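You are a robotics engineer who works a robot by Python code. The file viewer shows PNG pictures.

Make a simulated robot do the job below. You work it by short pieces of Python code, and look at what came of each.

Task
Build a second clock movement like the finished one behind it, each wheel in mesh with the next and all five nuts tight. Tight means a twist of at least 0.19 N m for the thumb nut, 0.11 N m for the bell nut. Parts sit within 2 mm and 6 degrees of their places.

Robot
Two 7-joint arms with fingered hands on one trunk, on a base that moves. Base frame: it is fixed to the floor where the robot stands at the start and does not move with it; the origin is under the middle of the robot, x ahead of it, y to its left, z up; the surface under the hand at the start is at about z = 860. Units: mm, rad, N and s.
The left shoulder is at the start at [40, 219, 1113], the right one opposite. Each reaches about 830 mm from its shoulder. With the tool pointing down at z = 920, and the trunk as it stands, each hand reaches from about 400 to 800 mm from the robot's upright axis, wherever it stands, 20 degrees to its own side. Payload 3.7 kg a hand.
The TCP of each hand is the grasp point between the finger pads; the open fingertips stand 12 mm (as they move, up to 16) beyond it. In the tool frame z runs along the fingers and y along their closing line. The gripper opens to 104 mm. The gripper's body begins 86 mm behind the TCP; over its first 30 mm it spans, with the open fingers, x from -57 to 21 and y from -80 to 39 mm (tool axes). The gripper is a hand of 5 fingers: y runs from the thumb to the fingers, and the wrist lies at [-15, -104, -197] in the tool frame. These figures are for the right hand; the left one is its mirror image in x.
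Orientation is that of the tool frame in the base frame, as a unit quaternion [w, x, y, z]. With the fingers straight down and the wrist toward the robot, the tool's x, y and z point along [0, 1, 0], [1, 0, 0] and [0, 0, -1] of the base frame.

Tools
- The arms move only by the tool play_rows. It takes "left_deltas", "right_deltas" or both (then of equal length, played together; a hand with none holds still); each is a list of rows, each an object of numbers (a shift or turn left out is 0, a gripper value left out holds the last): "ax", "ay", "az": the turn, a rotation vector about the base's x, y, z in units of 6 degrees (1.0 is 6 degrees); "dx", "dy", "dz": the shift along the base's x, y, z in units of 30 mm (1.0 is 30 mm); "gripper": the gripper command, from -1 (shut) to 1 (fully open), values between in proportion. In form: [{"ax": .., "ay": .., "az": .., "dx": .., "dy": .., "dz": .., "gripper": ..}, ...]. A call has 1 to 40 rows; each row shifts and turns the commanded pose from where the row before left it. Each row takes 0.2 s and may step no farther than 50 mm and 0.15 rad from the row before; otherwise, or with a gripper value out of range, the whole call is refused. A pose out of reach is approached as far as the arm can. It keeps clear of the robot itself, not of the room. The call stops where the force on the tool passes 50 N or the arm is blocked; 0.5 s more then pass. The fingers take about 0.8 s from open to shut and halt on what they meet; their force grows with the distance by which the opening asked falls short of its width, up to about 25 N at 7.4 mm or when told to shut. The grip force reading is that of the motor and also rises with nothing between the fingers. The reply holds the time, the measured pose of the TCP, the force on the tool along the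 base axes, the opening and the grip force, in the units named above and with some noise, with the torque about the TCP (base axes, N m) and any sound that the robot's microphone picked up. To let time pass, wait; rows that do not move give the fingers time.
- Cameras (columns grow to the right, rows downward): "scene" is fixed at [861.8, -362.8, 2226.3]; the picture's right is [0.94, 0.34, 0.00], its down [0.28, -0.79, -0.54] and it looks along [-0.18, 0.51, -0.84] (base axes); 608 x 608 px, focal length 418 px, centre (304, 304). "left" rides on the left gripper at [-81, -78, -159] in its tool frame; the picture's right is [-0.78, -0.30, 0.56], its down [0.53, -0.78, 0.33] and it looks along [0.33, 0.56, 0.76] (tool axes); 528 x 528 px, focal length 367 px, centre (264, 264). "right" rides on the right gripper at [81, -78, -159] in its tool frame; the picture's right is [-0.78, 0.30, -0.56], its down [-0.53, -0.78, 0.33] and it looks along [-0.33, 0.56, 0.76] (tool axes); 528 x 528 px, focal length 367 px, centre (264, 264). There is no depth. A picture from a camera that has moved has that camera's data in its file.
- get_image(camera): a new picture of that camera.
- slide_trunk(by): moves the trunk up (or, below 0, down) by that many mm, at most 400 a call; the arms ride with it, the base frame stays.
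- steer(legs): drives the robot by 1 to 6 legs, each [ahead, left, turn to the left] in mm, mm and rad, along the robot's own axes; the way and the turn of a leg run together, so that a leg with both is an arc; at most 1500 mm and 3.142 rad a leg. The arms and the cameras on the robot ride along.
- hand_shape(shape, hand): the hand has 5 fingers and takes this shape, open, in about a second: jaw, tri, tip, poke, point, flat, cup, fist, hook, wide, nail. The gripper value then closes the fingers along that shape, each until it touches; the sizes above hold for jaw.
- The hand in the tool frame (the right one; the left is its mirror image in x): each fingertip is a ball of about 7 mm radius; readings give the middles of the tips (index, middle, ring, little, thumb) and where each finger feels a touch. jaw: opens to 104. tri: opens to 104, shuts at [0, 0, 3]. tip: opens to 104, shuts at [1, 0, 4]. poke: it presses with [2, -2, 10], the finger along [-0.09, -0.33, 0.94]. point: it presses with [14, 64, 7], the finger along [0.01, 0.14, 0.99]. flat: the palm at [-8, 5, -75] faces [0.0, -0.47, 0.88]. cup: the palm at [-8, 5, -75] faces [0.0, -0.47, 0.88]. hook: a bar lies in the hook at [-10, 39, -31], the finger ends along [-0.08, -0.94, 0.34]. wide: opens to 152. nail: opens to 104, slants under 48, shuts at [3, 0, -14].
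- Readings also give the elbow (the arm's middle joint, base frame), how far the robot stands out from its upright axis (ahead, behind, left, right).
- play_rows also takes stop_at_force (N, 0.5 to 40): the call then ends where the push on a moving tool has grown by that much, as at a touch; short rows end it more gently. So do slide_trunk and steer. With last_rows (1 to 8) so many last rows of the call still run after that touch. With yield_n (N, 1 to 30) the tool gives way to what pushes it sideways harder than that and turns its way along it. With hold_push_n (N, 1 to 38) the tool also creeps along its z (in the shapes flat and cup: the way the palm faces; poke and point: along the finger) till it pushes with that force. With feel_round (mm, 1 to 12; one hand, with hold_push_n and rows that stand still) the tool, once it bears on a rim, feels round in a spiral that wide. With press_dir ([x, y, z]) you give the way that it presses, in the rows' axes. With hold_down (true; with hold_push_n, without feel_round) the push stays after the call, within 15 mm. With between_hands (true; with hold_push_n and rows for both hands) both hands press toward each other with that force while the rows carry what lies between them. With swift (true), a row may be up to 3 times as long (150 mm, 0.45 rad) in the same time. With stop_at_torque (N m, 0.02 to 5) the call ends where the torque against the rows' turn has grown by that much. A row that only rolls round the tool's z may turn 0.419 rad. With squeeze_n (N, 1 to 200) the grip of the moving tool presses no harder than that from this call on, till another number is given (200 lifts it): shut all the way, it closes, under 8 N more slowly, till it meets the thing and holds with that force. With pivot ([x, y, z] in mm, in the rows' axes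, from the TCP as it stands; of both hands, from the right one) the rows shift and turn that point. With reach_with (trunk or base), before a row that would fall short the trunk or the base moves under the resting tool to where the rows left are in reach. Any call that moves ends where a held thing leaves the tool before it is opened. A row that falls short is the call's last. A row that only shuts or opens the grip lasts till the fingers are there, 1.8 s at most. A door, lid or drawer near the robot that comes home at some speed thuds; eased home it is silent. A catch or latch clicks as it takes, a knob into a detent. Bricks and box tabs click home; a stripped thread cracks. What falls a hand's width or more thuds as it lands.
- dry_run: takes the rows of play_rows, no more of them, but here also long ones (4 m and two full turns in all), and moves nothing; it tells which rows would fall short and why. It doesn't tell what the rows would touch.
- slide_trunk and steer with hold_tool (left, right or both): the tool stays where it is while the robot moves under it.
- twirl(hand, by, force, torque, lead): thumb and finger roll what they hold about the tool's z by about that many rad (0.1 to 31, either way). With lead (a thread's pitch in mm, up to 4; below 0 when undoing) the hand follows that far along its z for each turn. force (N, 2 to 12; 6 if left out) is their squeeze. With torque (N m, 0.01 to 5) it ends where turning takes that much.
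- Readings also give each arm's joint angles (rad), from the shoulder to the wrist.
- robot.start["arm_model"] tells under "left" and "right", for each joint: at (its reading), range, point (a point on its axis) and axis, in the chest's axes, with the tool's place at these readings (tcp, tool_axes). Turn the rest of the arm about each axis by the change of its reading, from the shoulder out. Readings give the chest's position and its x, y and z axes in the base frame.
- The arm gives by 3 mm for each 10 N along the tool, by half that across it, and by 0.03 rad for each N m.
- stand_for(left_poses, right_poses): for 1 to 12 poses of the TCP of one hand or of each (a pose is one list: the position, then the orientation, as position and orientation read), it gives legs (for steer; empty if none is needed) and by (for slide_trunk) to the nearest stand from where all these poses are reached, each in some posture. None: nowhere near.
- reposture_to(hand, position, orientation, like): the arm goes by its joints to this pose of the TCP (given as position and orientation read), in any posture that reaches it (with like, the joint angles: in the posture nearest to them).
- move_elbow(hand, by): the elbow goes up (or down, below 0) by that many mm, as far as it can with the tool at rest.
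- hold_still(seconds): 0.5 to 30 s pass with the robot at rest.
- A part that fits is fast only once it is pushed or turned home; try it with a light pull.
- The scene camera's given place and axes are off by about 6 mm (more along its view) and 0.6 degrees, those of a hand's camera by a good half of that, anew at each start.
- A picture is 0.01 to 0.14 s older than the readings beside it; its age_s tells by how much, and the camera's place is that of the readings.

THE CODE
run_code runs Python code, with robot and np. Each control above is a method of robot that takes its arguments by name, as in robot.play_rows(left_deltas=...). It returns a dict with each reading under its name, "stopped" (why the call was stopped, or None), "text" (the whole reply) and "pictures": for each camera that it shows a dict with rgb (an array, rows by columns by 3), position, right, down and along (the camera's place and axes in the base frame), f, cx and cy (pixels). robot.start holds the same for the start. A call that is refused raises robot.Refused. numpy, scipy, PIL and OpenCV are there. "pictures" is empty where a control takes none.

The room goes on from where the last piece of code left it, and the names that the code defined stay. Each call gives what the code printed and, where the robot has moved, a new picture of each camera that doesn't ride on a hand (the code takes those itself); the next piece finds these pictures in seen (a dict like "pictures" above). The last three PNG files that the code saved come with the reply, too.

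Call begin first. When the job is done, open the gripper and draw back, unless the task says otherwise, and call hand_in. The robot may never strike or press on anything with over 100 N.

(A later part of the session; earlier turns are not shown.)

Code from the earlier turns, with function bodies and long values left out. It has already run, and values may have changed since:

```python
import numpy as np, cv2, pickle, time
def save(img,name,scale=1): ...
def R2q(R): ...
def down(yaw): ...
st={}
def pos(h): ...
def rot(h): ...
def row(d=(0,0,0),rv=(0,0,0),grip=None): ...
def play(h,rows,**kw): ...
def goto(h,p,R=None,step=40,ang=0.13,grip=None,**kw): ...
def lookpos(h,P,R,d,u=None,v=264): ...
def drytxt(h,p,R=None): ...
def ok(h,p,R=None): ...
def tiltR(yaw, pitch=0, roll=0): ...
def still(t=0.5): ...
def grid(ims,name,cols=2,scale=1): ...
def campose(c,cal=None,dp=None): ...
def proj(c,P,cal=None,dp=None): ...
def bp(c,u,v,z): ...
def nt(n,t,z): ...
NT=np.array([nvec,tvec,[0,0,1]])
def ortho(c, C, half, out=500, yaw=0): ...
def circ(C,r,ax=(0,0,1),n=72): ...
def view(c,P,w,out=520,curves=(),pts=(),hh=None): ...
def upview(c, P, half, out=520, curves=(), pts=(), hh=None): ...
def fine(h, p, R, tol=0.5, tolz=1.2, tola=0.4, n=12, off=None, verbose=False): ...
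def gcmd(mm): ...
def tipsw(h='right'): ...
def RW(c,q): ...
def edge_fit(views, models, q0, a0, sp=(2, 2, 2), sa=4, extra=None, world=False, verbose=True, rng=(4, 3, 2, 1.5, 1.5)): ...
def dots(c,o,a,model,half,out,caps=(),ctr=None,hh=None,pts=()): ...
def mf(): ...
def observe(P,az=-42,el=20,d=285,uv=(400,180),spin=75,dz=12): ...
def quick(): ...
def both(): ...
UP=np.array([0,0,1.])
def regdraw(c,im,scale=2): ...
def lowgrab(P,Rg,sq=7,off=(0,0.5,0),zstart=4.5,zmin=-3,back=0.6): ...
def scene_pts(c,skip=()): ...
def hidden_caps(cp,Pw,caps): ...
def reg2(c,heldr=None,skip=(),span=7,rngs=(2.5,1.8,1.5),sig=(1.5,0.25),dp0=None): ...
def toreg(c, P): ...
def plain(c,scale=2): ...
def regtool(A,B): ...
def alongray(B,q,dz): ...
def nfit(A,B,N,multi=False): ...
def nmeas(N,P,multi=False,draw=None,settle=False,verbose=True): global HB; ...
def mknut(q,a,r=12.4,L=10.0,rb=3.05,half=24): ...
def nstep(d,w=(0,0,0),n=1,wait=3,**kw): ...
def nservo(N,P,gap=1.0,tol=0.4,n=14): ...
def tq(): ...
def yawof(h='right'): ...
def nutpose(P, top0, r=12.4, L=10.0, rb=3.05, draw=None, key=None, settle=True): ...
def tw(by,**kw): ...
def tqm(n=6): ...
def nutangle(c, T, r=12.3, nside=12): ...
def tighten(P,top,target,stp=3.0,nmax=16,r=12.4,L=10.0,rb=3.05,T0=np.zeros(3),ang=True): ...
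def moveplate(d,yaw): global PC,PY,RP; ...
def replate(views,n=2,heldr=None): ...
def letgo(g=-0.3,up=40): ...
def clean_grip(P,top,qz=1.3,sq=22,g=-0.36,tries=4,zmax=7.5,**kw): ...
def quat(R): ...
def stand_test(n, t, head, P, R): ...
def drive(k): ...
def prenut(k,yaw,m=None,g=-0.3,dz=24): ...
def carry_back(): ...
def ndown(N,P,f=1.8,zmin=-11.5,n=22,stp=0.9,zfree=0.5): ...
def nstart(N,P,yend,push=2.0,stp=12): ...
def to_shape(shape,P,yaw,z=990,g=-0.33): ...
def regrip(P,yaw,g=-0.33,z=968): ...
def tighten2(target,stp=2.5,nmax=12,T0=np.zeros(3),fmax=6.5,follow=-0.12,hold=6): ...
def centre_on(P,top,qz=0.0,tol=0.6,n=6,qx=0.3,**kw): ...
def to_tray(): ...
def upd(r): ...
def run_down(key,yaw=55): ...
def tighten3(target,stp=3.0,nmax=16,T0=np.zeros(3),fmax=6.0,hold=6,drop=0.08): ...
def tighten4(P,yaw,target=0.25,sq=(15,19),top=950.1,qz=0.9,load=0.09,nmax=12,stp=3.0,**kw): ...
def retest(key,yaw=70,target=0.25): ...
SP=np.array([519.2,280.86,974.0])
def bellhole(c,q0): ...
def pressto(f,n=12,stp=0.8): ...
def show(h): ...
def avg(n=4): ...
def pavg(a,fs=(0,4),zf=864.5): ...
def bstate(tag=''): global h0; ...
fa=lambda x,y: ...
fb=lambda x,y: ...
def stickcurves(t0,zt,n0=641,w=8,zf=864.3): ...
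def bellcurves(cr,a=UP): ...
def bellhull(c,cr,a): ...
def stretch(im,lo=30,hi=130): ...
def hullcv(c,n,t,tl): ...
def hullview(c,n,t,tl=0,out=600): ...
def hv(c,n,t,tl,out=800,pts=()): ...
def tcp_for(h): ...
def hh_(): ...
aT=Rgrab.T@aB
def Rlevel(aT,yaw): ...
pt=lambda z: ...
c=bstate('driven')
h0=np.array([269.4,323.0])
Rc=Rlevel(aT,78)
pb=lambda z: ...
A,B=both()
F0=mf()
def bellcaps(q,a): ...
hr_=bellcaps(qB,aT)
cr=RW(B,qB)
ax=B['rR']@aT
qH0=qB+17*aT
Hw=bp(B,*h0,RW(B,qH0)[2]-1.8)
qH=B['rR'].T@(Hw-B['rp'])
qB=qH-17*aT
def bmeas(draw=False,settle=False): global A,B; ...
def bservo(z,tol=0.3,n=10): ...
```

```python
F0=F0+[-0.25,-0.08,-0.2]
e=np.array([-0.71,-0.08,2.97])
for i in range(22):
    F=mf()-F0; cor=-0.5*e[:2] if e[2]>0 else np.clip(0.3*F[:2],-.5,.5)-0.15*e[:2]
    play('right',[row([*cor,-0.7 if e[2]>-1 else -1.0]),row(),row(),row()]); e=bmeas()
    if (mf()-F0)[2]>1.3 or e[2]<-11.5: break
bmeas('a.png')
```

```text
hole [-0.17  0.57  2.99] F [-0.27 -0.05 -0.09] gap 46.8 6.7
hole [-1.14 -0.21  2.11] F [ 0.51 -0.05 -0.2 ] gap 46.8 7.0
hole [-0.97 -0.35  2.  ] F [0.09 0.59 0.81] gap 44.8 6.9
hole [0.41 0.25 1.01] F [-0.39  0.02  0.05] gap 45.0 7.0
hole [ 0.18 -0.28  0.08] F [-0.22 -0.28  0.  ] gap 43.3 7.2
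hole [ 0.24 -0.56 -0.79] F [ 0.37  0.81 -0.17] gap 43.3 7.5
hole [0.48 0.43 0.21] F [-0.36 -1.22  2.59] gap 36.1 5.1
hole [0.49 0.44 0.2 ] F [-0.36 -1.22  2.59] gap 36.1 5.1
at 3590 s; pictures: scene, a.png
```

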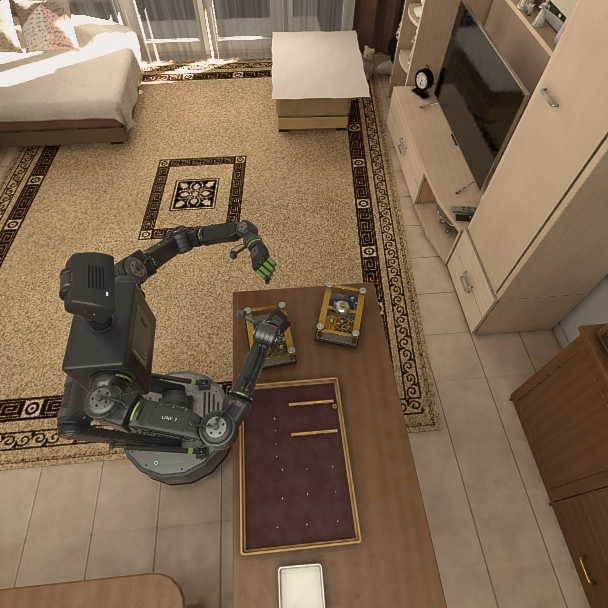

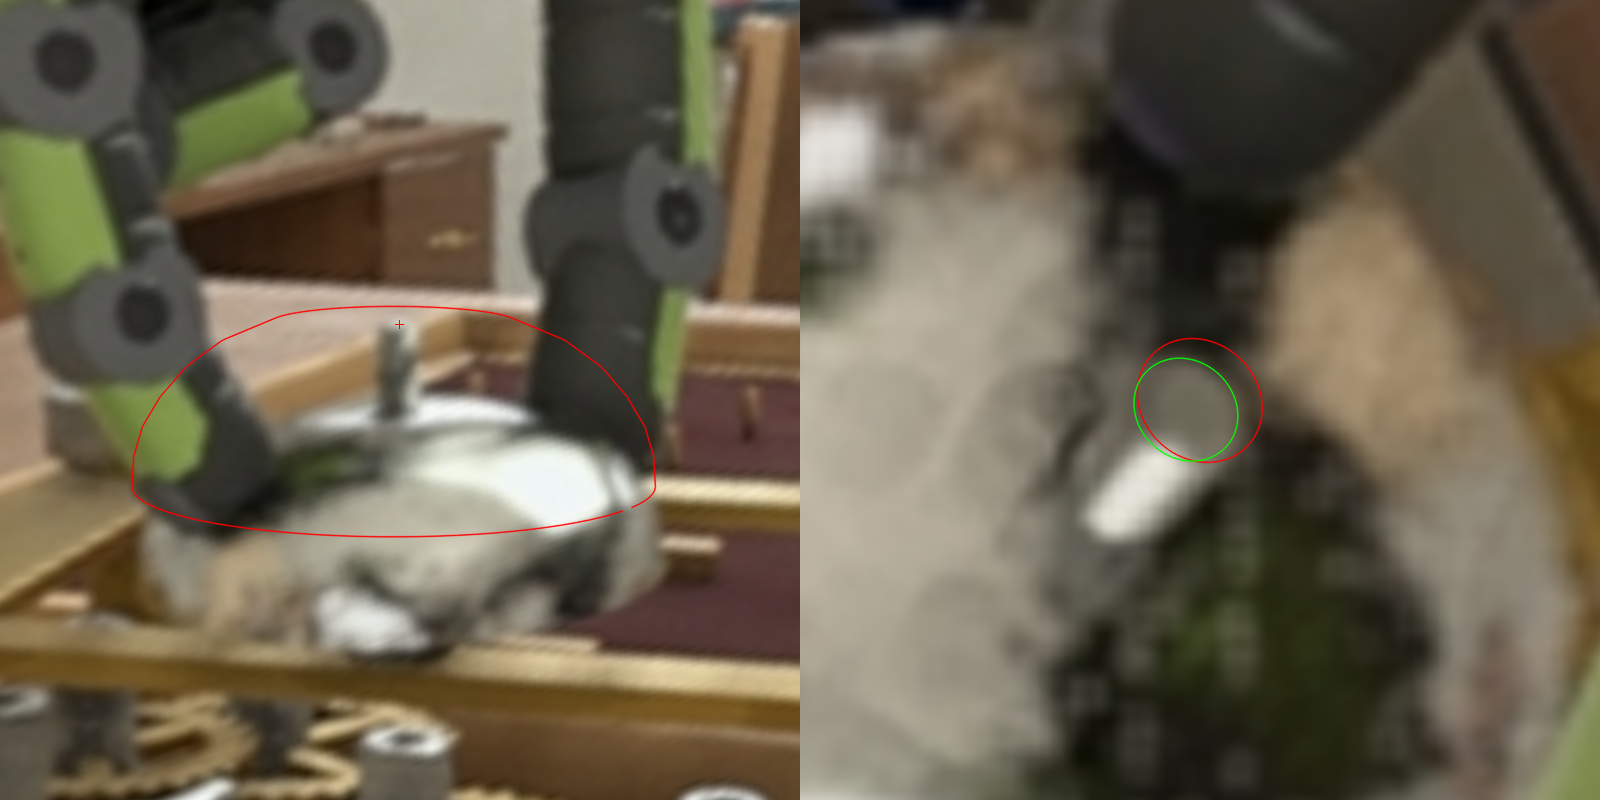

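```python
print(st['text'][-300:])
play('right',[row([0,0,1],grip=gcmd(66)),row([0,0,2]),row()],squeeze_n=200); play('right',[row([0,0,5])]*9,stop_at_force=3); still(2)
A,B=quick(); reg2(A,None,span=5); reg2(B,None)
BS=np.array([SP[0],SP[1],963.5])
grid([upview(A,SP+[0,0,-12],42,800,curves=[bellhull(A,BS-17*UP,UP)],pts=[SP]),view(B,BS,75,800,curves=[bellhull(B,BS-17*UP,UP)])],'a.png'); save(upview(A,SP+[0,0,-12],42,1000),'b.png')
```

```text
n about the tool's z of: [2.618, -1.571]
trunk travel left (down, up): [-358.0, 113.0]
robot x, y, heading: [104.7, 20.8, 0.445]
stands out: [569.0, 370.0, 533.0, 403.0]
chest position: [112.6, 8.8, 1121.5]
chest axes: [[0.9034, 0.4287, -0.0018], [-0.4286, 0.9033, 0.0168], [0.0088, -0.0144, 0.9999]]
at 3595 s; pictures: scene, a.png, b.png
```

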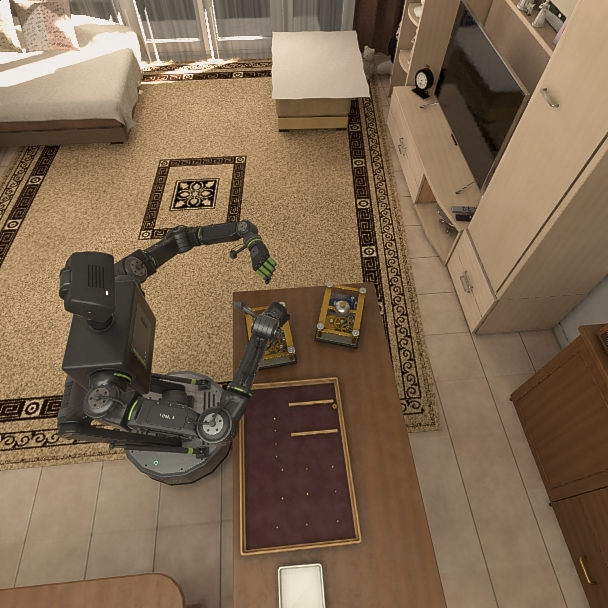

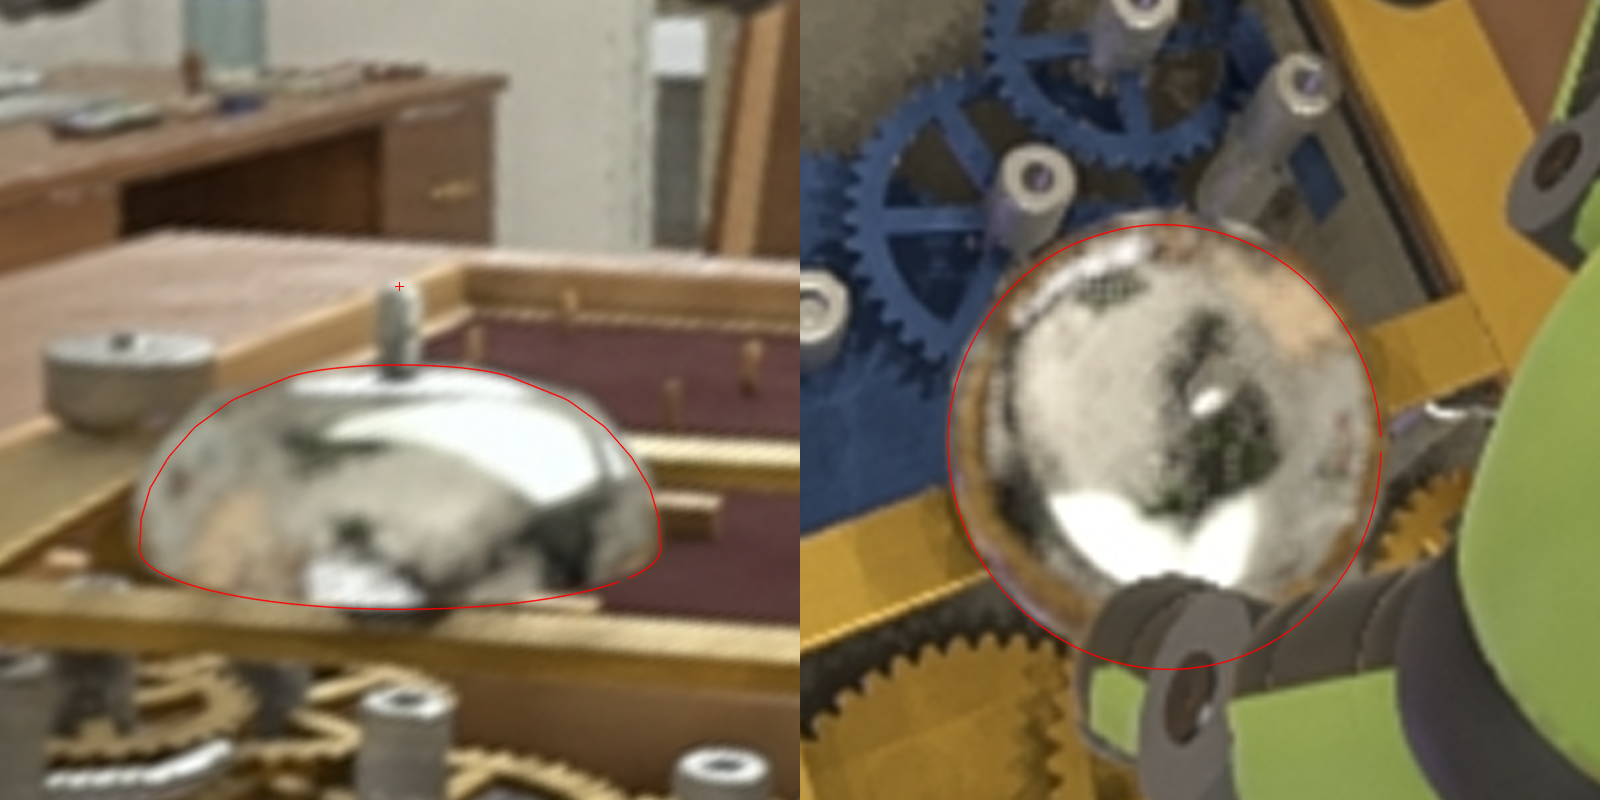

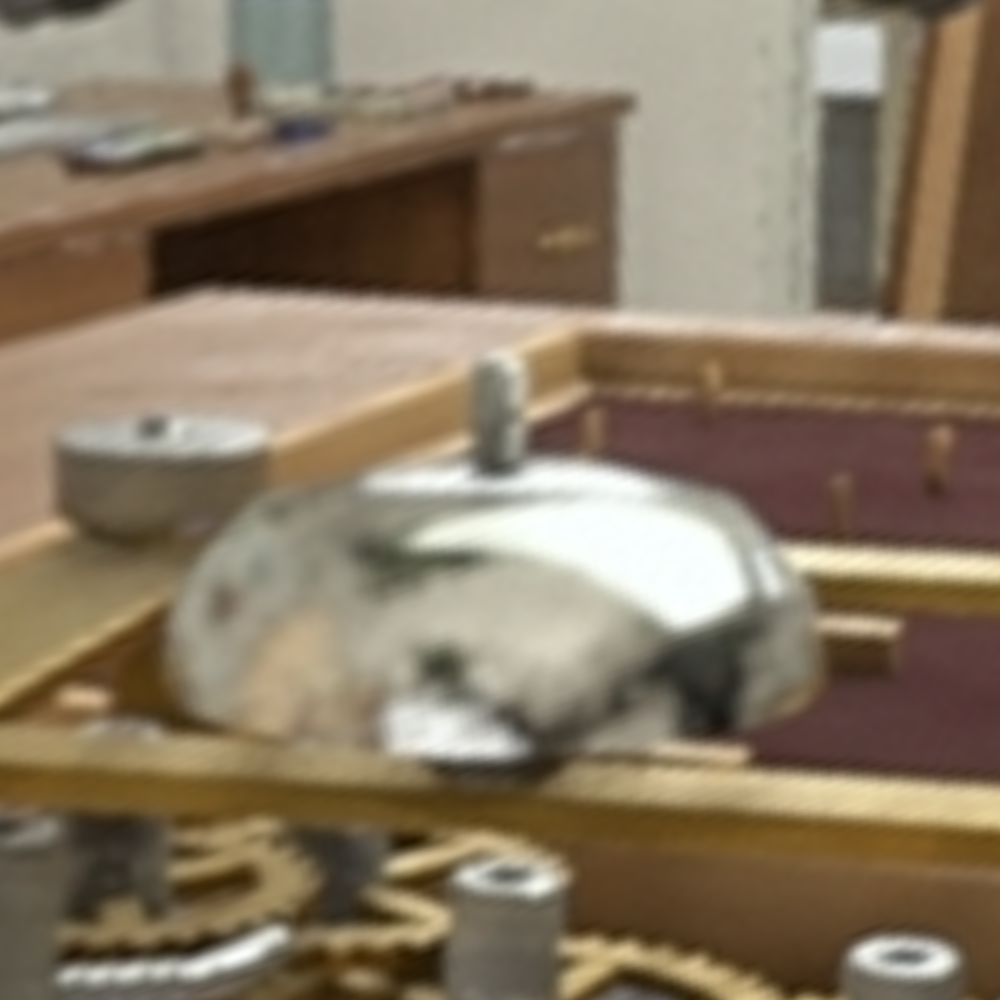

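```python
BN=np.array([814.8,119.3,877.7])
goto('right',pos('right')*[1,1,0]+[0,0,1030],step=15); goto('right',nt(700,-240,1020),down(70),step=25,ang=0.1)
V=[]
for yaw in (45,110):
    for cand in (yaw,yaw-10,yaw-20):
        try:
            R=down(cand); p=lookpos('right',BN,R,200,200,300); print(cand,NT@p,drytxt('right',p,R)[:100])
            if ok('right',p,R) and p[2]>905: goto('right',p,R,step=15,ang=0.1); V.append(both()[1]); break
        except Exception as ex: print(ex)
grid([view(c,BN,70,850) for c in V],'a.png')
```

```text
45 [ 794.23 -268.28  893.48] every row is in reach
35 [ 788.58 -268.73  893.48] every row is in reach
25 [ 782.94 -268.18  893.48] every row is in reach
110 [ 820.19 -244.93  893.48] right hand would fall short: row 4, 5, 6 (row 4: the arm is stretched; short by 12.0 mm and 0.052 ra
100 [ 818.21 -250.23  893.48] right hand would fall short: row 4, 5 (row 4: the arm is stretched; short by 23.0 mm and 0.07 rad; n
90 [ 815.33 -255.11  893.48] right hand would fall short: row 4, 5 (row 4: the arm is stretched; short by 7.0 mm and 0.017 rad; n
Traceback (most recent call last):
  File "code284", line 10, in <module>
    grid([view(c,BN,70,850) for c in V],'a.png')
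    ~~~~^^^^^^^^^^^^^^^^^^^^^^^^^^^^^^^^^^^^^^^^
ValueError: need at least one array to concatenate
at 3599 s; pictures: scene
```

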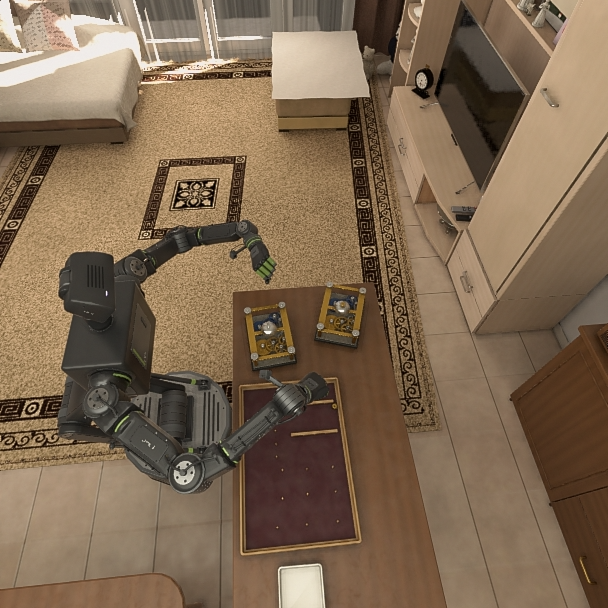

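```python
for y in (115,100,85,70,-50,-65): print(y,drytxt('right',BN+[0,0,3],down(y))[:330])
V=[]
for yaw,off in ((20,nt(0,-15,35)),(85,nt(0,0,35))):
    R=down(yaw); p=BN+off; tx=drytxt('right',p,R); print(tx[:100])
    if tx.startswith('every'): goto('right',p+[0,0,30],R,step=20,ang=0.1); goto('right',p,R,step=10); V.append(both()[1])
grid([view(c,BN,70,850) for c in V],'a.png')
```

```text
115 right hand would fall short: row 5, 6, 7 (row 5: the arm is stretched; short by 4.0 mm and 0.017 rad; no clear posture reaches the last pose from here; it does with the base 100.0 mm ahead and 0.0 to the left; with reach_with the robot looks for a place from which the rows are in reach)
100 right hand would fall short: row 5 (row 5: the arm is stretched; short by 30.0 mm and 0.087 rad; no clear posture reaches the last pose from here; it does with the base 100.0 mm ahead and 0.0 to the left; it does with the tool turned by [0.087, -0.524, 0.0] rad about the base axes; with reach_with the robot looks for a place fro
85 every row is in reach
70 every row is in reach
-50 every row is in reach
-65 right hand would fall short: row 18, 19 (row 18: the arm is stretched; short by 5.0 mm and 0.07 rad; no clear posture reaches the last pose from here; it does with the base 100.0 mm ahead and 0.0 to the left; it does with the tool turned by [0.489, -0.175, 0.0] rad about the base axes; with reach_with the robot looks for a place
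every row is in reach
every row is in reach
goto off [-2.2  3.1  0.8] 0.5303058034138767
at 3608 s; pictures: scene, a.png
```

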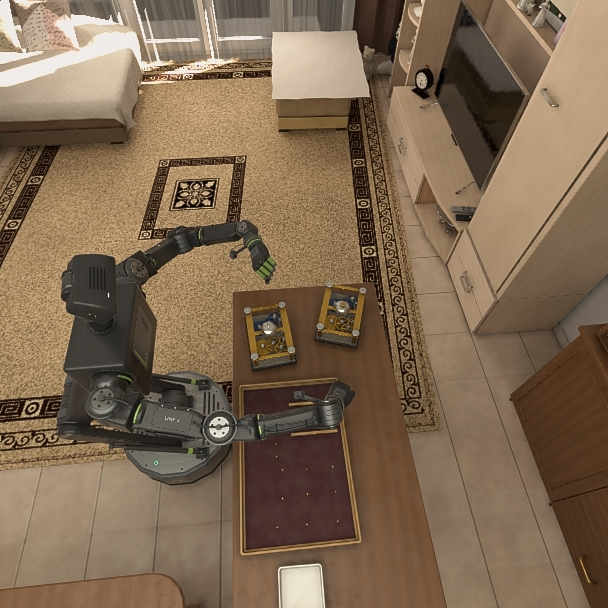

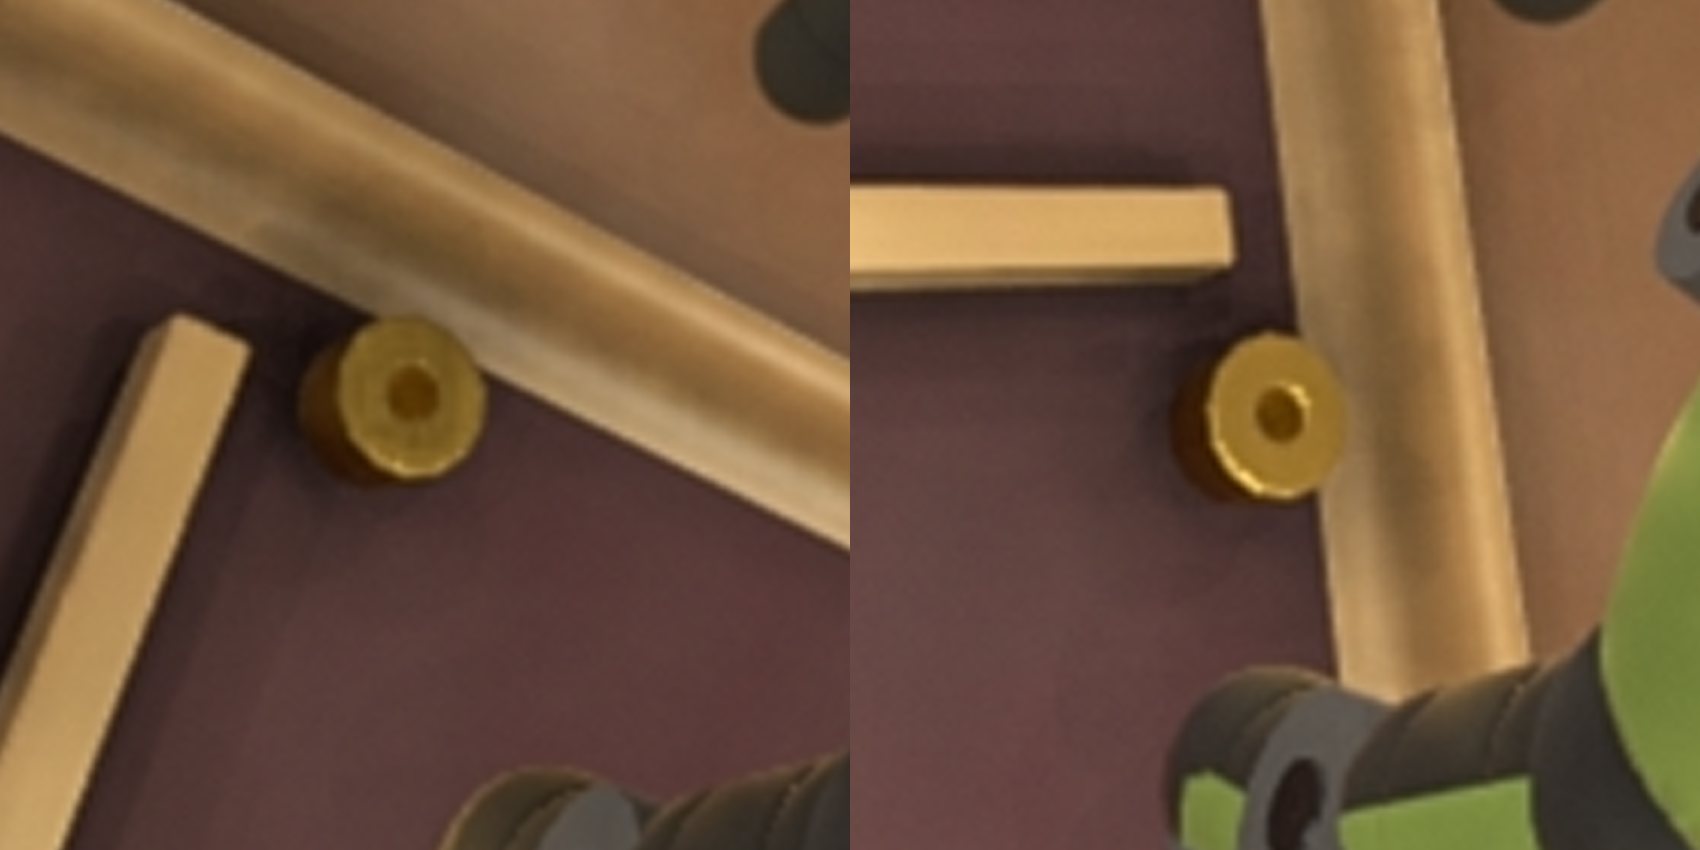

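```python
mB=[(7.5,0,10,'tlb'),(2.4,0,1,'th')]
q,a=edge_fit(V,[mB,mB],BN,[0,0,1],world=True,sa=0.3,sp=(3,3,3)); print(NT@q); BN=q.copy()
ims=[]
for z in (864.3,873.7,880):
    for c in V: ims.append(ortho(c,[q[0],q[1],z],30,500,25))
for im in ims:
    for k in range(0,500,250): pass
    cv2.circle(im,(250,250),int(7.5*500/60),(0,255,0),1); 
    for d in (10,20): cv2.line(im,(0,int(250-d*500/60)),(12,int(250-d*500/60)),(0,255,255),1); cv2.line(im,(int(250-d*500/60),488),(int(250-d*500/60),499),(0,255,255),1)
grid([ims[i] for i in (0,2,4,1,3,5)],'a.png',3); print([NT@campose(c)[0] for c in V])
grid([dots(c,q,a,mB,18,700,[],q-[0,0,6]) for c in V],'b.png')
```

```text
top [817.26 121.8  874.42] lean deg [-0.04 -0.08]
[ 792.17 -235.    874.42]
[array([ 714.92, -159.25, 1069.3 ]), array([ 674.44, -260.54, 1068.28])]
at 3608 s; pictures: a.png, b.png
```

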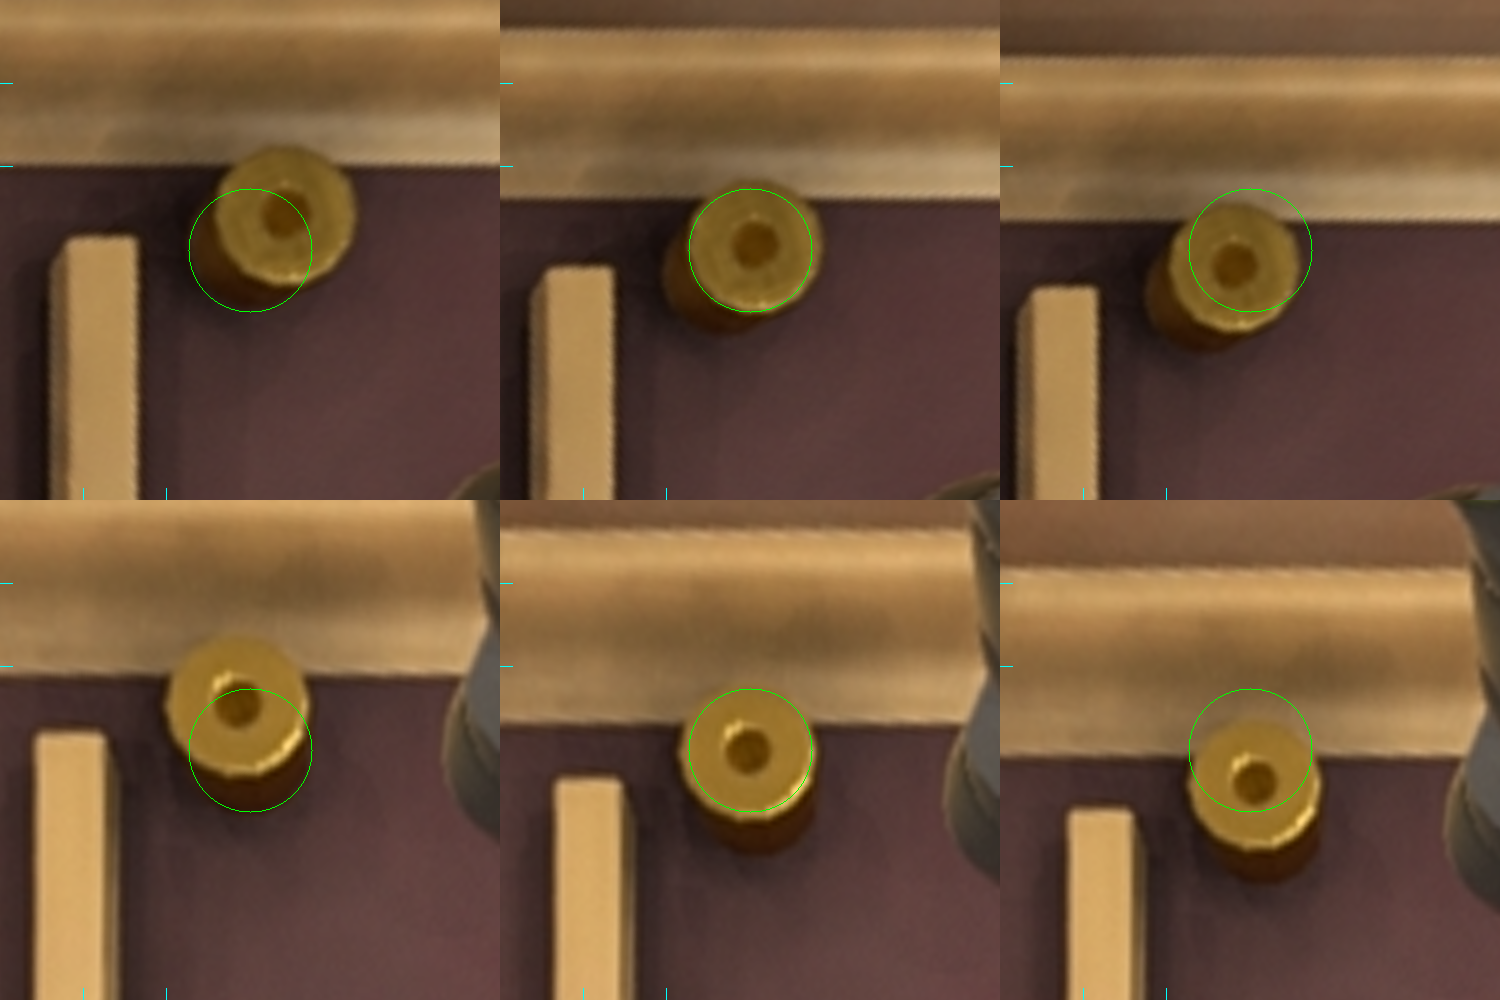

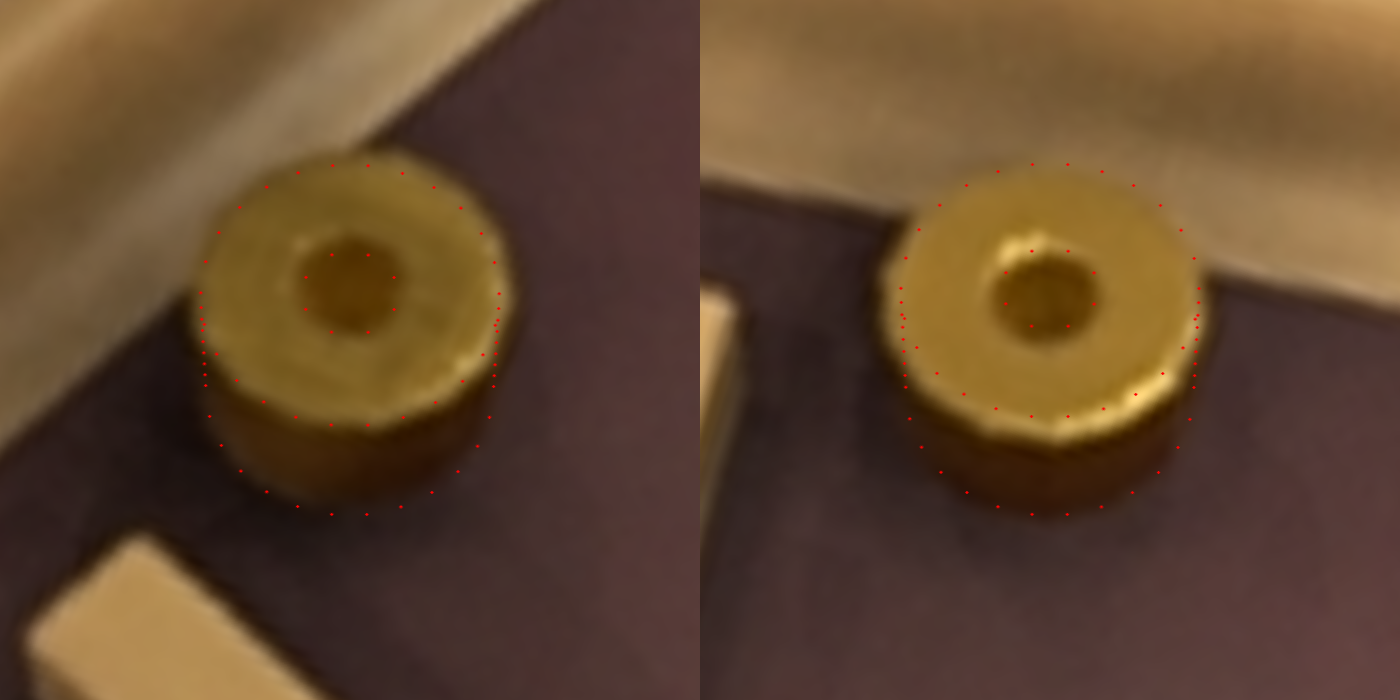

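```python
mB=[(8.1,0,9,'tlb'),(2.5,0,1,'th')]
q,a=edge_fit(V,[mB,mB],BN+[0,0,1.3],[0,0,1],world=True,sa=0.3,sp=(3,3,3)); print(NT@q); BN=q.copy()
goto('right',nt(760,-260,950),down(85),step=15); upd(robot.hand_shape(shape='point',hand='right')); a_=avg(3); print(a_['T']); FT=a_['T'][0]
Rp=tiltR(90,8,0); ball=lambda n,t,z:nt(n,t,z)-Rp@FT
print(drytxt('right',ball(792.5,-217,882),Rp)[:200]); print('others',(NT@Rp@(a_['T']-FT).T).T)
goto('right',ball(792,-217,910),Rp,step=12,ang=0.08); goto('right',ball(792,-217,890),Rp,step=5,stop_at_force=3); fine('right',ball(792,-217,888),Rp,tol=0.6); A,B=both(); Fz=mf()
q,a=edge_fit([B],[mB],BN,[0,0,1],world=True,sa=0.3,sp=(3,3,.1)); print(NT@q, NT@tipsw()[0]); save(view(B,BN,80,900,pts=[tipsw()[0],q]),'a.png')
```

```text
top [816.87 121.73 875.07] lean deg [-0.01 -0.02]
[ 791.78 -234.9   875.07]
[[ 14.4  62.8  -0.1]
 [ -9.7  -6.6 -57.5]
 [-24.7 -10.3 -62.3]
 [-36.8  -9.3 -66.6]
 [ 18.4  31.  -27.3]]
right hand would fall short: row 3 (row 3: joint 4 at its end (1 is at the shoulder); short by 10.0 mm and 0.017 rad; the last pose is in reach with the trunk moved by -50.0 mm; with reach_with the ro
others [[  0.     0.     0.  ]
 [-10.58 -79.71  47.18]
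 [  1.19 -89.98  51.42]
 [ 12.32 -94.73  55.82]
 [-18.53 -30.28  22.51]]
goto off [-2.1  -3.57 -0.46] 1.5436109046401894
goto off [ 0.7   2.83 -0.86] 0.5215993457732242
top [817.79 122.28 875.07] lean deg [-0.08  0.02]
[ 792.85 -234.79  875.07] [ 791.94 -217.23  888.6 ]
at 3626 s; pictures: scene, a.png
```

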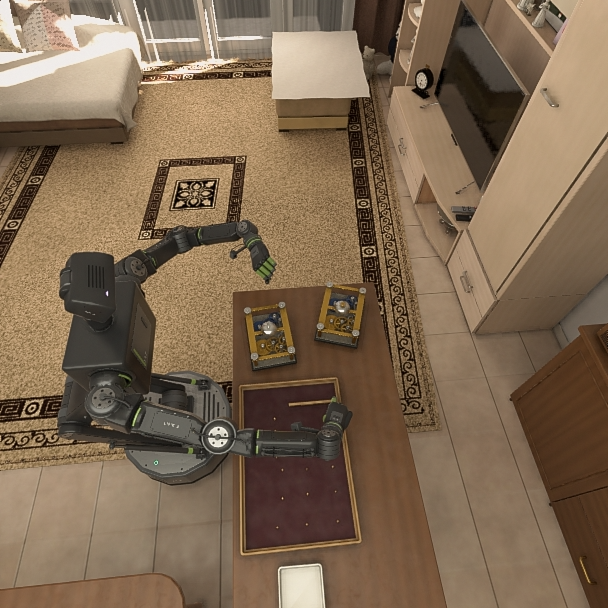

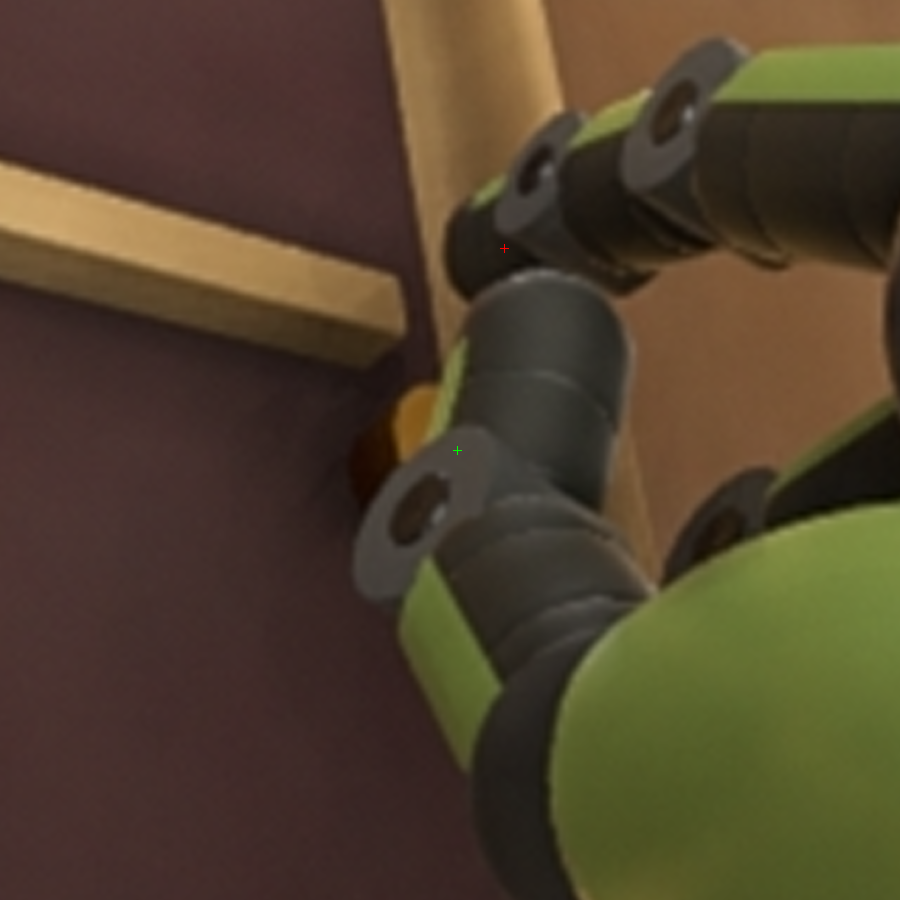

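```python
goto('right',pos('right')+[0,0,75],step=15); goto('left',pos('left')+[0,0,70],step=20)
r=upd(robot.slide_trunk(by=-55)); print(r['stopped'],pos('right'),pos('left'),st['chest position'])
print(drytxt('right',ball(793.5,-220,876),Rp)[:200],'|',drytxt('right',ball(793.5,-240,874),Rp)[:200])
goto('right',ball(793.3,-219.5,895),Rp,step=6,stop_at_force=3); fine('right',ball(793.3,-219.5,884),Rp,tol=0.5); still(); Fz=mf(); print(st['right_joint angles'])
for i in range(10):
    e=(ball(793.5,-219.5,0)-pos('right'))[:2]
    play('right',[row([*(0.4*e),-0.7]),row(),row(),row()]); F=NT@(mf()-Fz); bw=NT@(pos('right')+rot('right')@FT); print(bw,F,st['right_touch'][0])
    if np.linalg.norm(F)>1.0 or bw[2]<877: break
A,B=quick(); save(view(B,BN,80,900,pts=[tipsw()[0],BN]),'a.png')
```

```text
goto off [ 2.8  1.3 -0.1] 0.48790750569579955
None [825.3  75.  900.5] [ 489.8  430.6 1049.9] [113.0, 8.4, 1070.5]
every row is in reach | right hand would fall short: row 1, 2 (row 1: the arm is stretched; short by 7.0 mm and 0.0 rad; no clear posture reaches the last pose from here; it does with the base 100.0 mm ahead and 0.0 to the l
goto off [-1.44  3.15 -0.16] 0.2714630056225549
NEW READING right hand out of reach, approached as far as the arm can row 1 (row 1: the arm is stretched; short by 3.0 mm and 0.0 rad)
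[1.494, 0.377, -1.096, 0.286, 1.861, -1.384, -1.302]
[ 792.85 -219.01  881.93] [ 0.74 -0.06  0.51] [-3.2, 21.0, 8.3]
[ 791.98 -219.71  880.43] [-0.09  0.1   0.3 ] [-3.2, 21.0, 8.3]
[ 791.98 -219.71  880.43] [0.41 0.04 0.36] [-3.2, 21.0, 8.3]
[ 791.98 -219.71  880.43] [ 0.61 -0.15  0.52] [-3.2, 21.0, 8.3]
[ 791.52 -218.56  880.48] [ 0.2  -0.1   0.22] [-3.2, 21.0, 8.3]
[ 792.38 -222.    878.41] [ 0.45 -0.73  1.46] [16.4, 63.3, 5.2]
at 3648 s; pictures: scene, a.png
```

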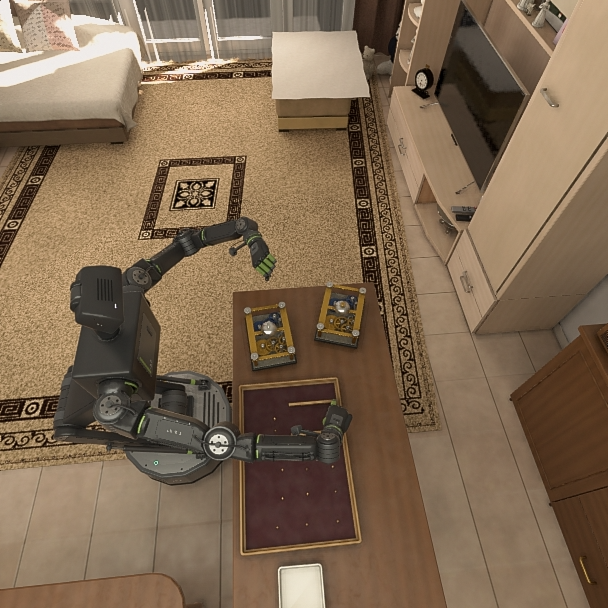

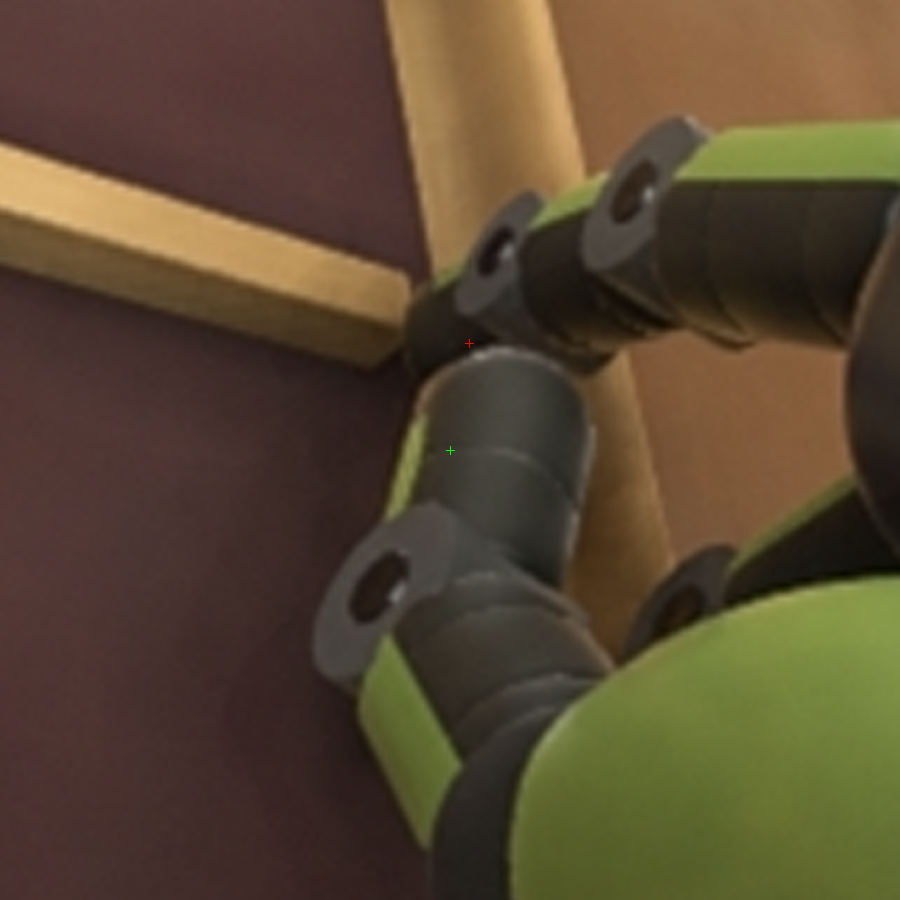

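```python
Rp2=tiltR(78,8,0); ball2=lambda n,t,z:nt(n,t,z)-Rp2@FT
print(drytxt('right',ball2(793,-238,875),Rp2)[:200])
def ballw(): return NT@(pos('right')+rot('right')@FT)
goto('right',ball2(792.4,-222,879.3),Rp2,step=2,ang=0.03); still(); print(ballw(),NT@(mf()-Fz))
for t_,z_ in ((-224,878.3),(-226.5,877),(-229,876),(-232,875.3),(-235,875),(-238,875)):
    d=nt(793,t_,z_)-NT.T@ballw(); r=play('right',[row(d/3)]*3+[row()]*3,stop_at_force=3); F=NT@(mf()-Fz); print(ballw(),F)
    if np.linalg.norm(F)>2.5 or r['stopped']: break
play('right',[row(nt(0,1.5,1))]+[row([0,0,4])]*6,stop_at_force=4); goto('right',nt(770,-262,935),down(70),step=12,ang=0.08); upd(robot.hand_shape(shape='tip',hand='right'))
goto('right',nt(780,-255,912),down(70),step=10); A,B=both(); save(view(B,BN,90,900,pts=[BN]),'a.png')
```

```text
every row is in reach
[ 793.53 -219.91  879.98] [0.26 0.19 0.52]
[ 792.15 -224.03  879.99] [ 0.23 -0.41  0.13]
[ 794.91 -225.87  876.1 ] [0.38 0.08 0.38]
[ 791.8  -229.5   876.49] [0.22 0.11 0.48]
[ 792.9  -230.23  874.39] [ 0.11 -0.4   0.16]
[ 792.58 -236.59  875.29] [0.5  0.19 0.35]
[ 792.54 -238.56  871.79] [ 0.17 -0.31  0.35]
goto off [-0.48 -3.86  0.  ] 0.5682492803726135
at 3666 s; pictures: scene, a.png
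```

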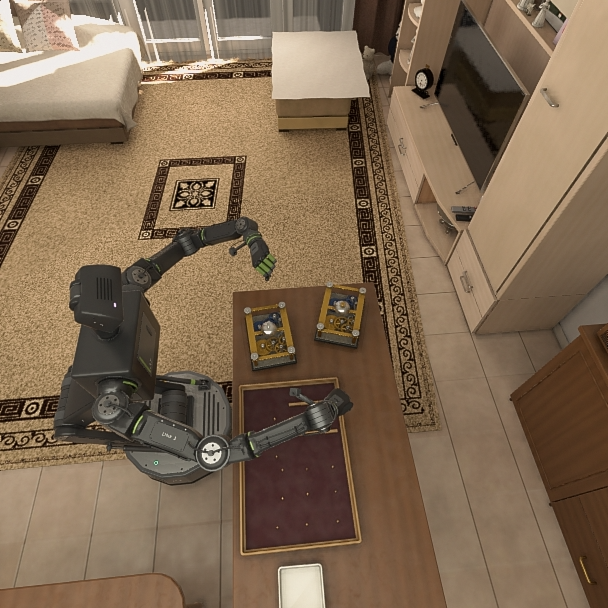

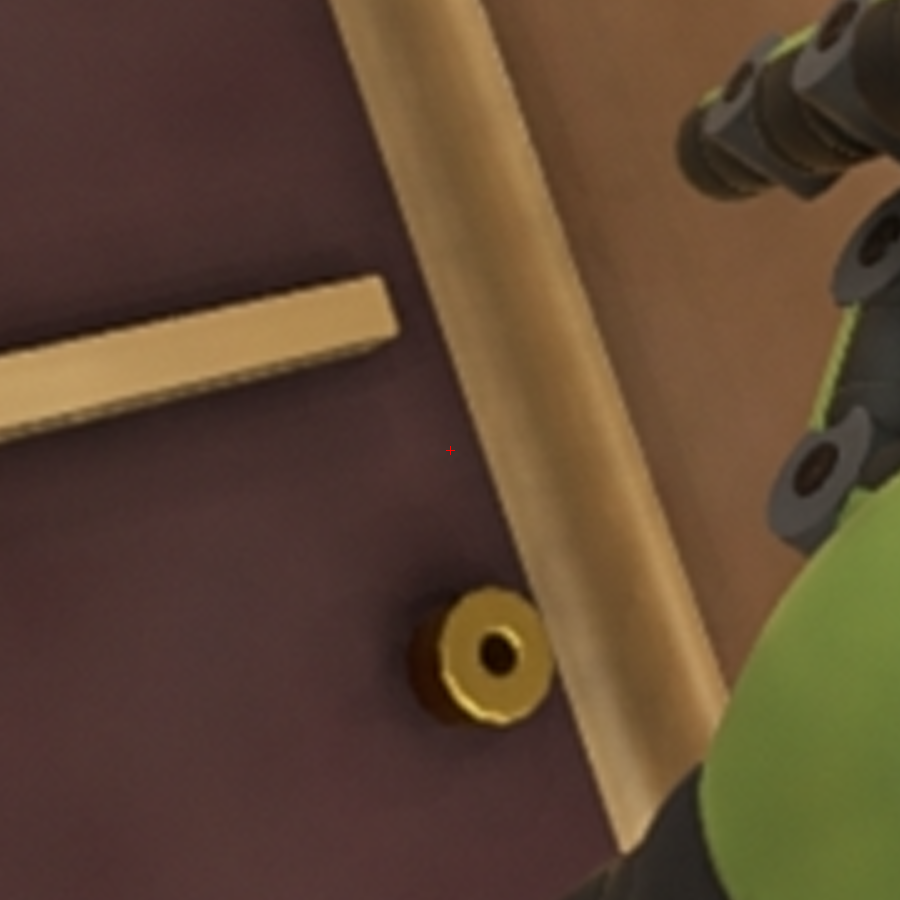

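```python
u,v=proj(B,BN); G=bp(B,u+(497-450)*0.2,v+(655-450)*0.2,875.2); q,a=edge_fit([B],[mB],G,[0,0,1],world=True,sa=0.3,sp=(3,3,.1)); print(NT@q); BN=q.copy()
save(ortho(B,[q[0],q[1],864.3],45,700,25),'a.png')
for y,pi,ro in ((115,0,0),(105,0,0),(100,0,0),(95,0,0),(110,0,-10),(110,0,-20),(-50,0,0),(-58,0,0),(-65,0,0)): print(y,pi,ro,drytxt('right',BN+[0,0,0],tiltR(y,pi,ro))[:110])
print(robot.stand_for(right_poses=[[*map(float,BN),*R2q(down(115))]])['text'])
```

```text
top [824.99  97.22 875.19] lean deg [-0.04 -0.03]
[ 788.78 -260.55  875.19]
115 0 0 right hand would fall short: row 4, 5, 6, 7 (row 4: the arm is stretched; short by 5.0 mm and 0.105 rad; no cl
105 0 0 right hand would fall short: row 3, 4, 5 (row 3: the arm is stretched; short by 5.0 mm and 0.07 rad; no clear 
100 0 0 right hand would fall short: row 3, 4 (row 3: the arm is stretched; short by 9.0 mm and 0.105 rad; no clear po
95 0 0 right hand would fall short: row 3, 4 (row 3: the arm is stretched; short by 5.0 mm and 0.052 rad; no clear po
110 0 -10 right hand would fall short: row 5, 6 (row 5: the arm is stretched; short by 3.0 mm and 0.052 rad; no clear po
110 0 -20 every row is in reach
-50 0 0 every row is in reach
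-58 0 0 right hand would fall short: row 18 (row 18: the arm is stretched; short by 2.0 mm and 0.087 rad; no clear pos
-65 0 0 right hand would fall short: row 18, 19 (row 18: the arm is stretched; short by 2.0 mm and 0.07 rad; no clear 
legs: [[0.0, -225.0, 0.0], [0.0, 0.0, 1.047]]
by: 0.0
at 3670 s; pictures: scene, a.png
```

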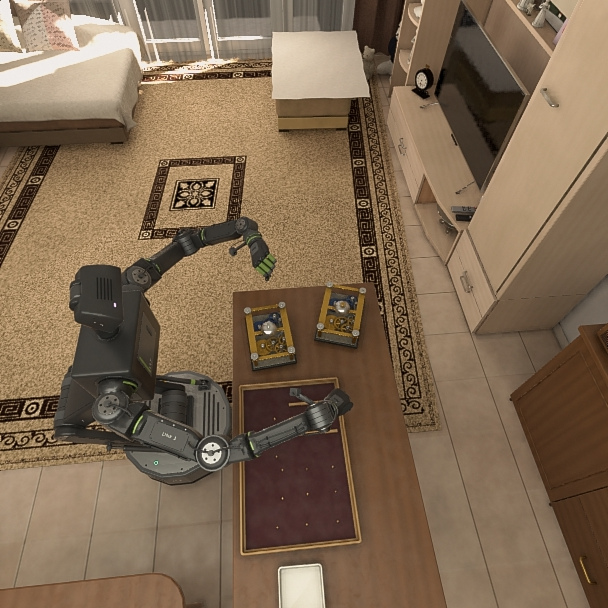

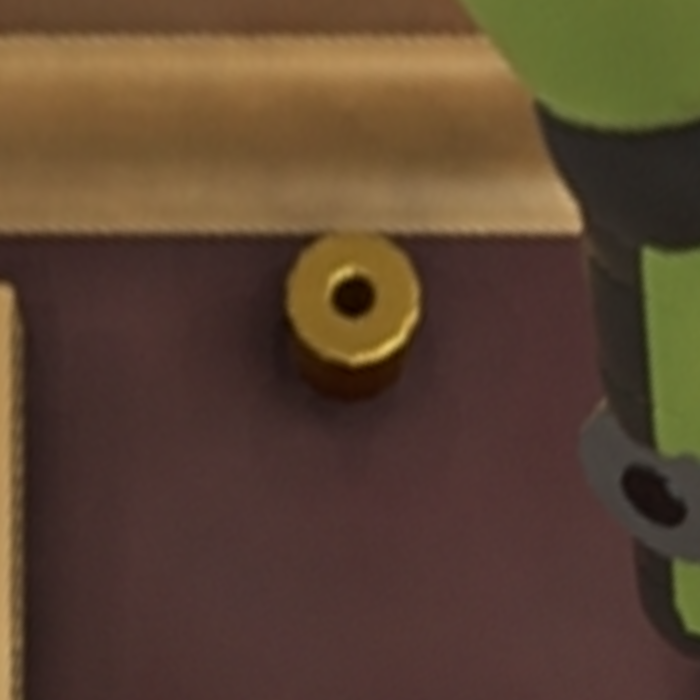

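```python
Rg=down(-50)
goto('right',nt(770,-260,945),down(70),step=15); play('right',[row(grip=gcmd(25))],squeeze_n=200)
print(drytxt('right',nt(770,-260,945),Rg)[:100]); goto('right',nt(770,-260,945),Rg,step=15,ang=0.12); print(st['right_joint angles'],st['right_elbow'],drytxt('right',BN+[0,0,0],Rg)[:150])
goto('right',BN+[0,0,26],Rg,step=8,stop_at_force=3); fine('right',BN+[0,0,24],Rg,tol=0.8); A,B=both(); print(st['right_joint angles'])
q,a=edge_fit([B],[mB],BN,[0,0,1],world=True,sa=0.3,sp=(3,3,.1)); print(NT@q,NT@(q-BN)); BN2=q.copy()
grid([dots(B,q,a,mB,45,700,[],q),ortho(B,[q[0],q[1],864.3],45,700,25)],'a.png')
```

```text
goto off [-2.44  1.92  0.9 ] 0.13803290032648868
every row is in reach
[1.696, 0.124, -1.578, 0.585, 0.972, -1.789, 1.674] [524.0, -38.0, 1112.3] every row is in reach
[1.616, 0.028, -1.578, 0.372, 0.934, -1.66, 1.614]
top [824.01  97.69 875.19] lean deg [ 0.   -0.01]
[ 788.09 -259.71  875.19] [-0.69  0.84 -0.  ]
at 3688 s; pictures: scene, a.png
```

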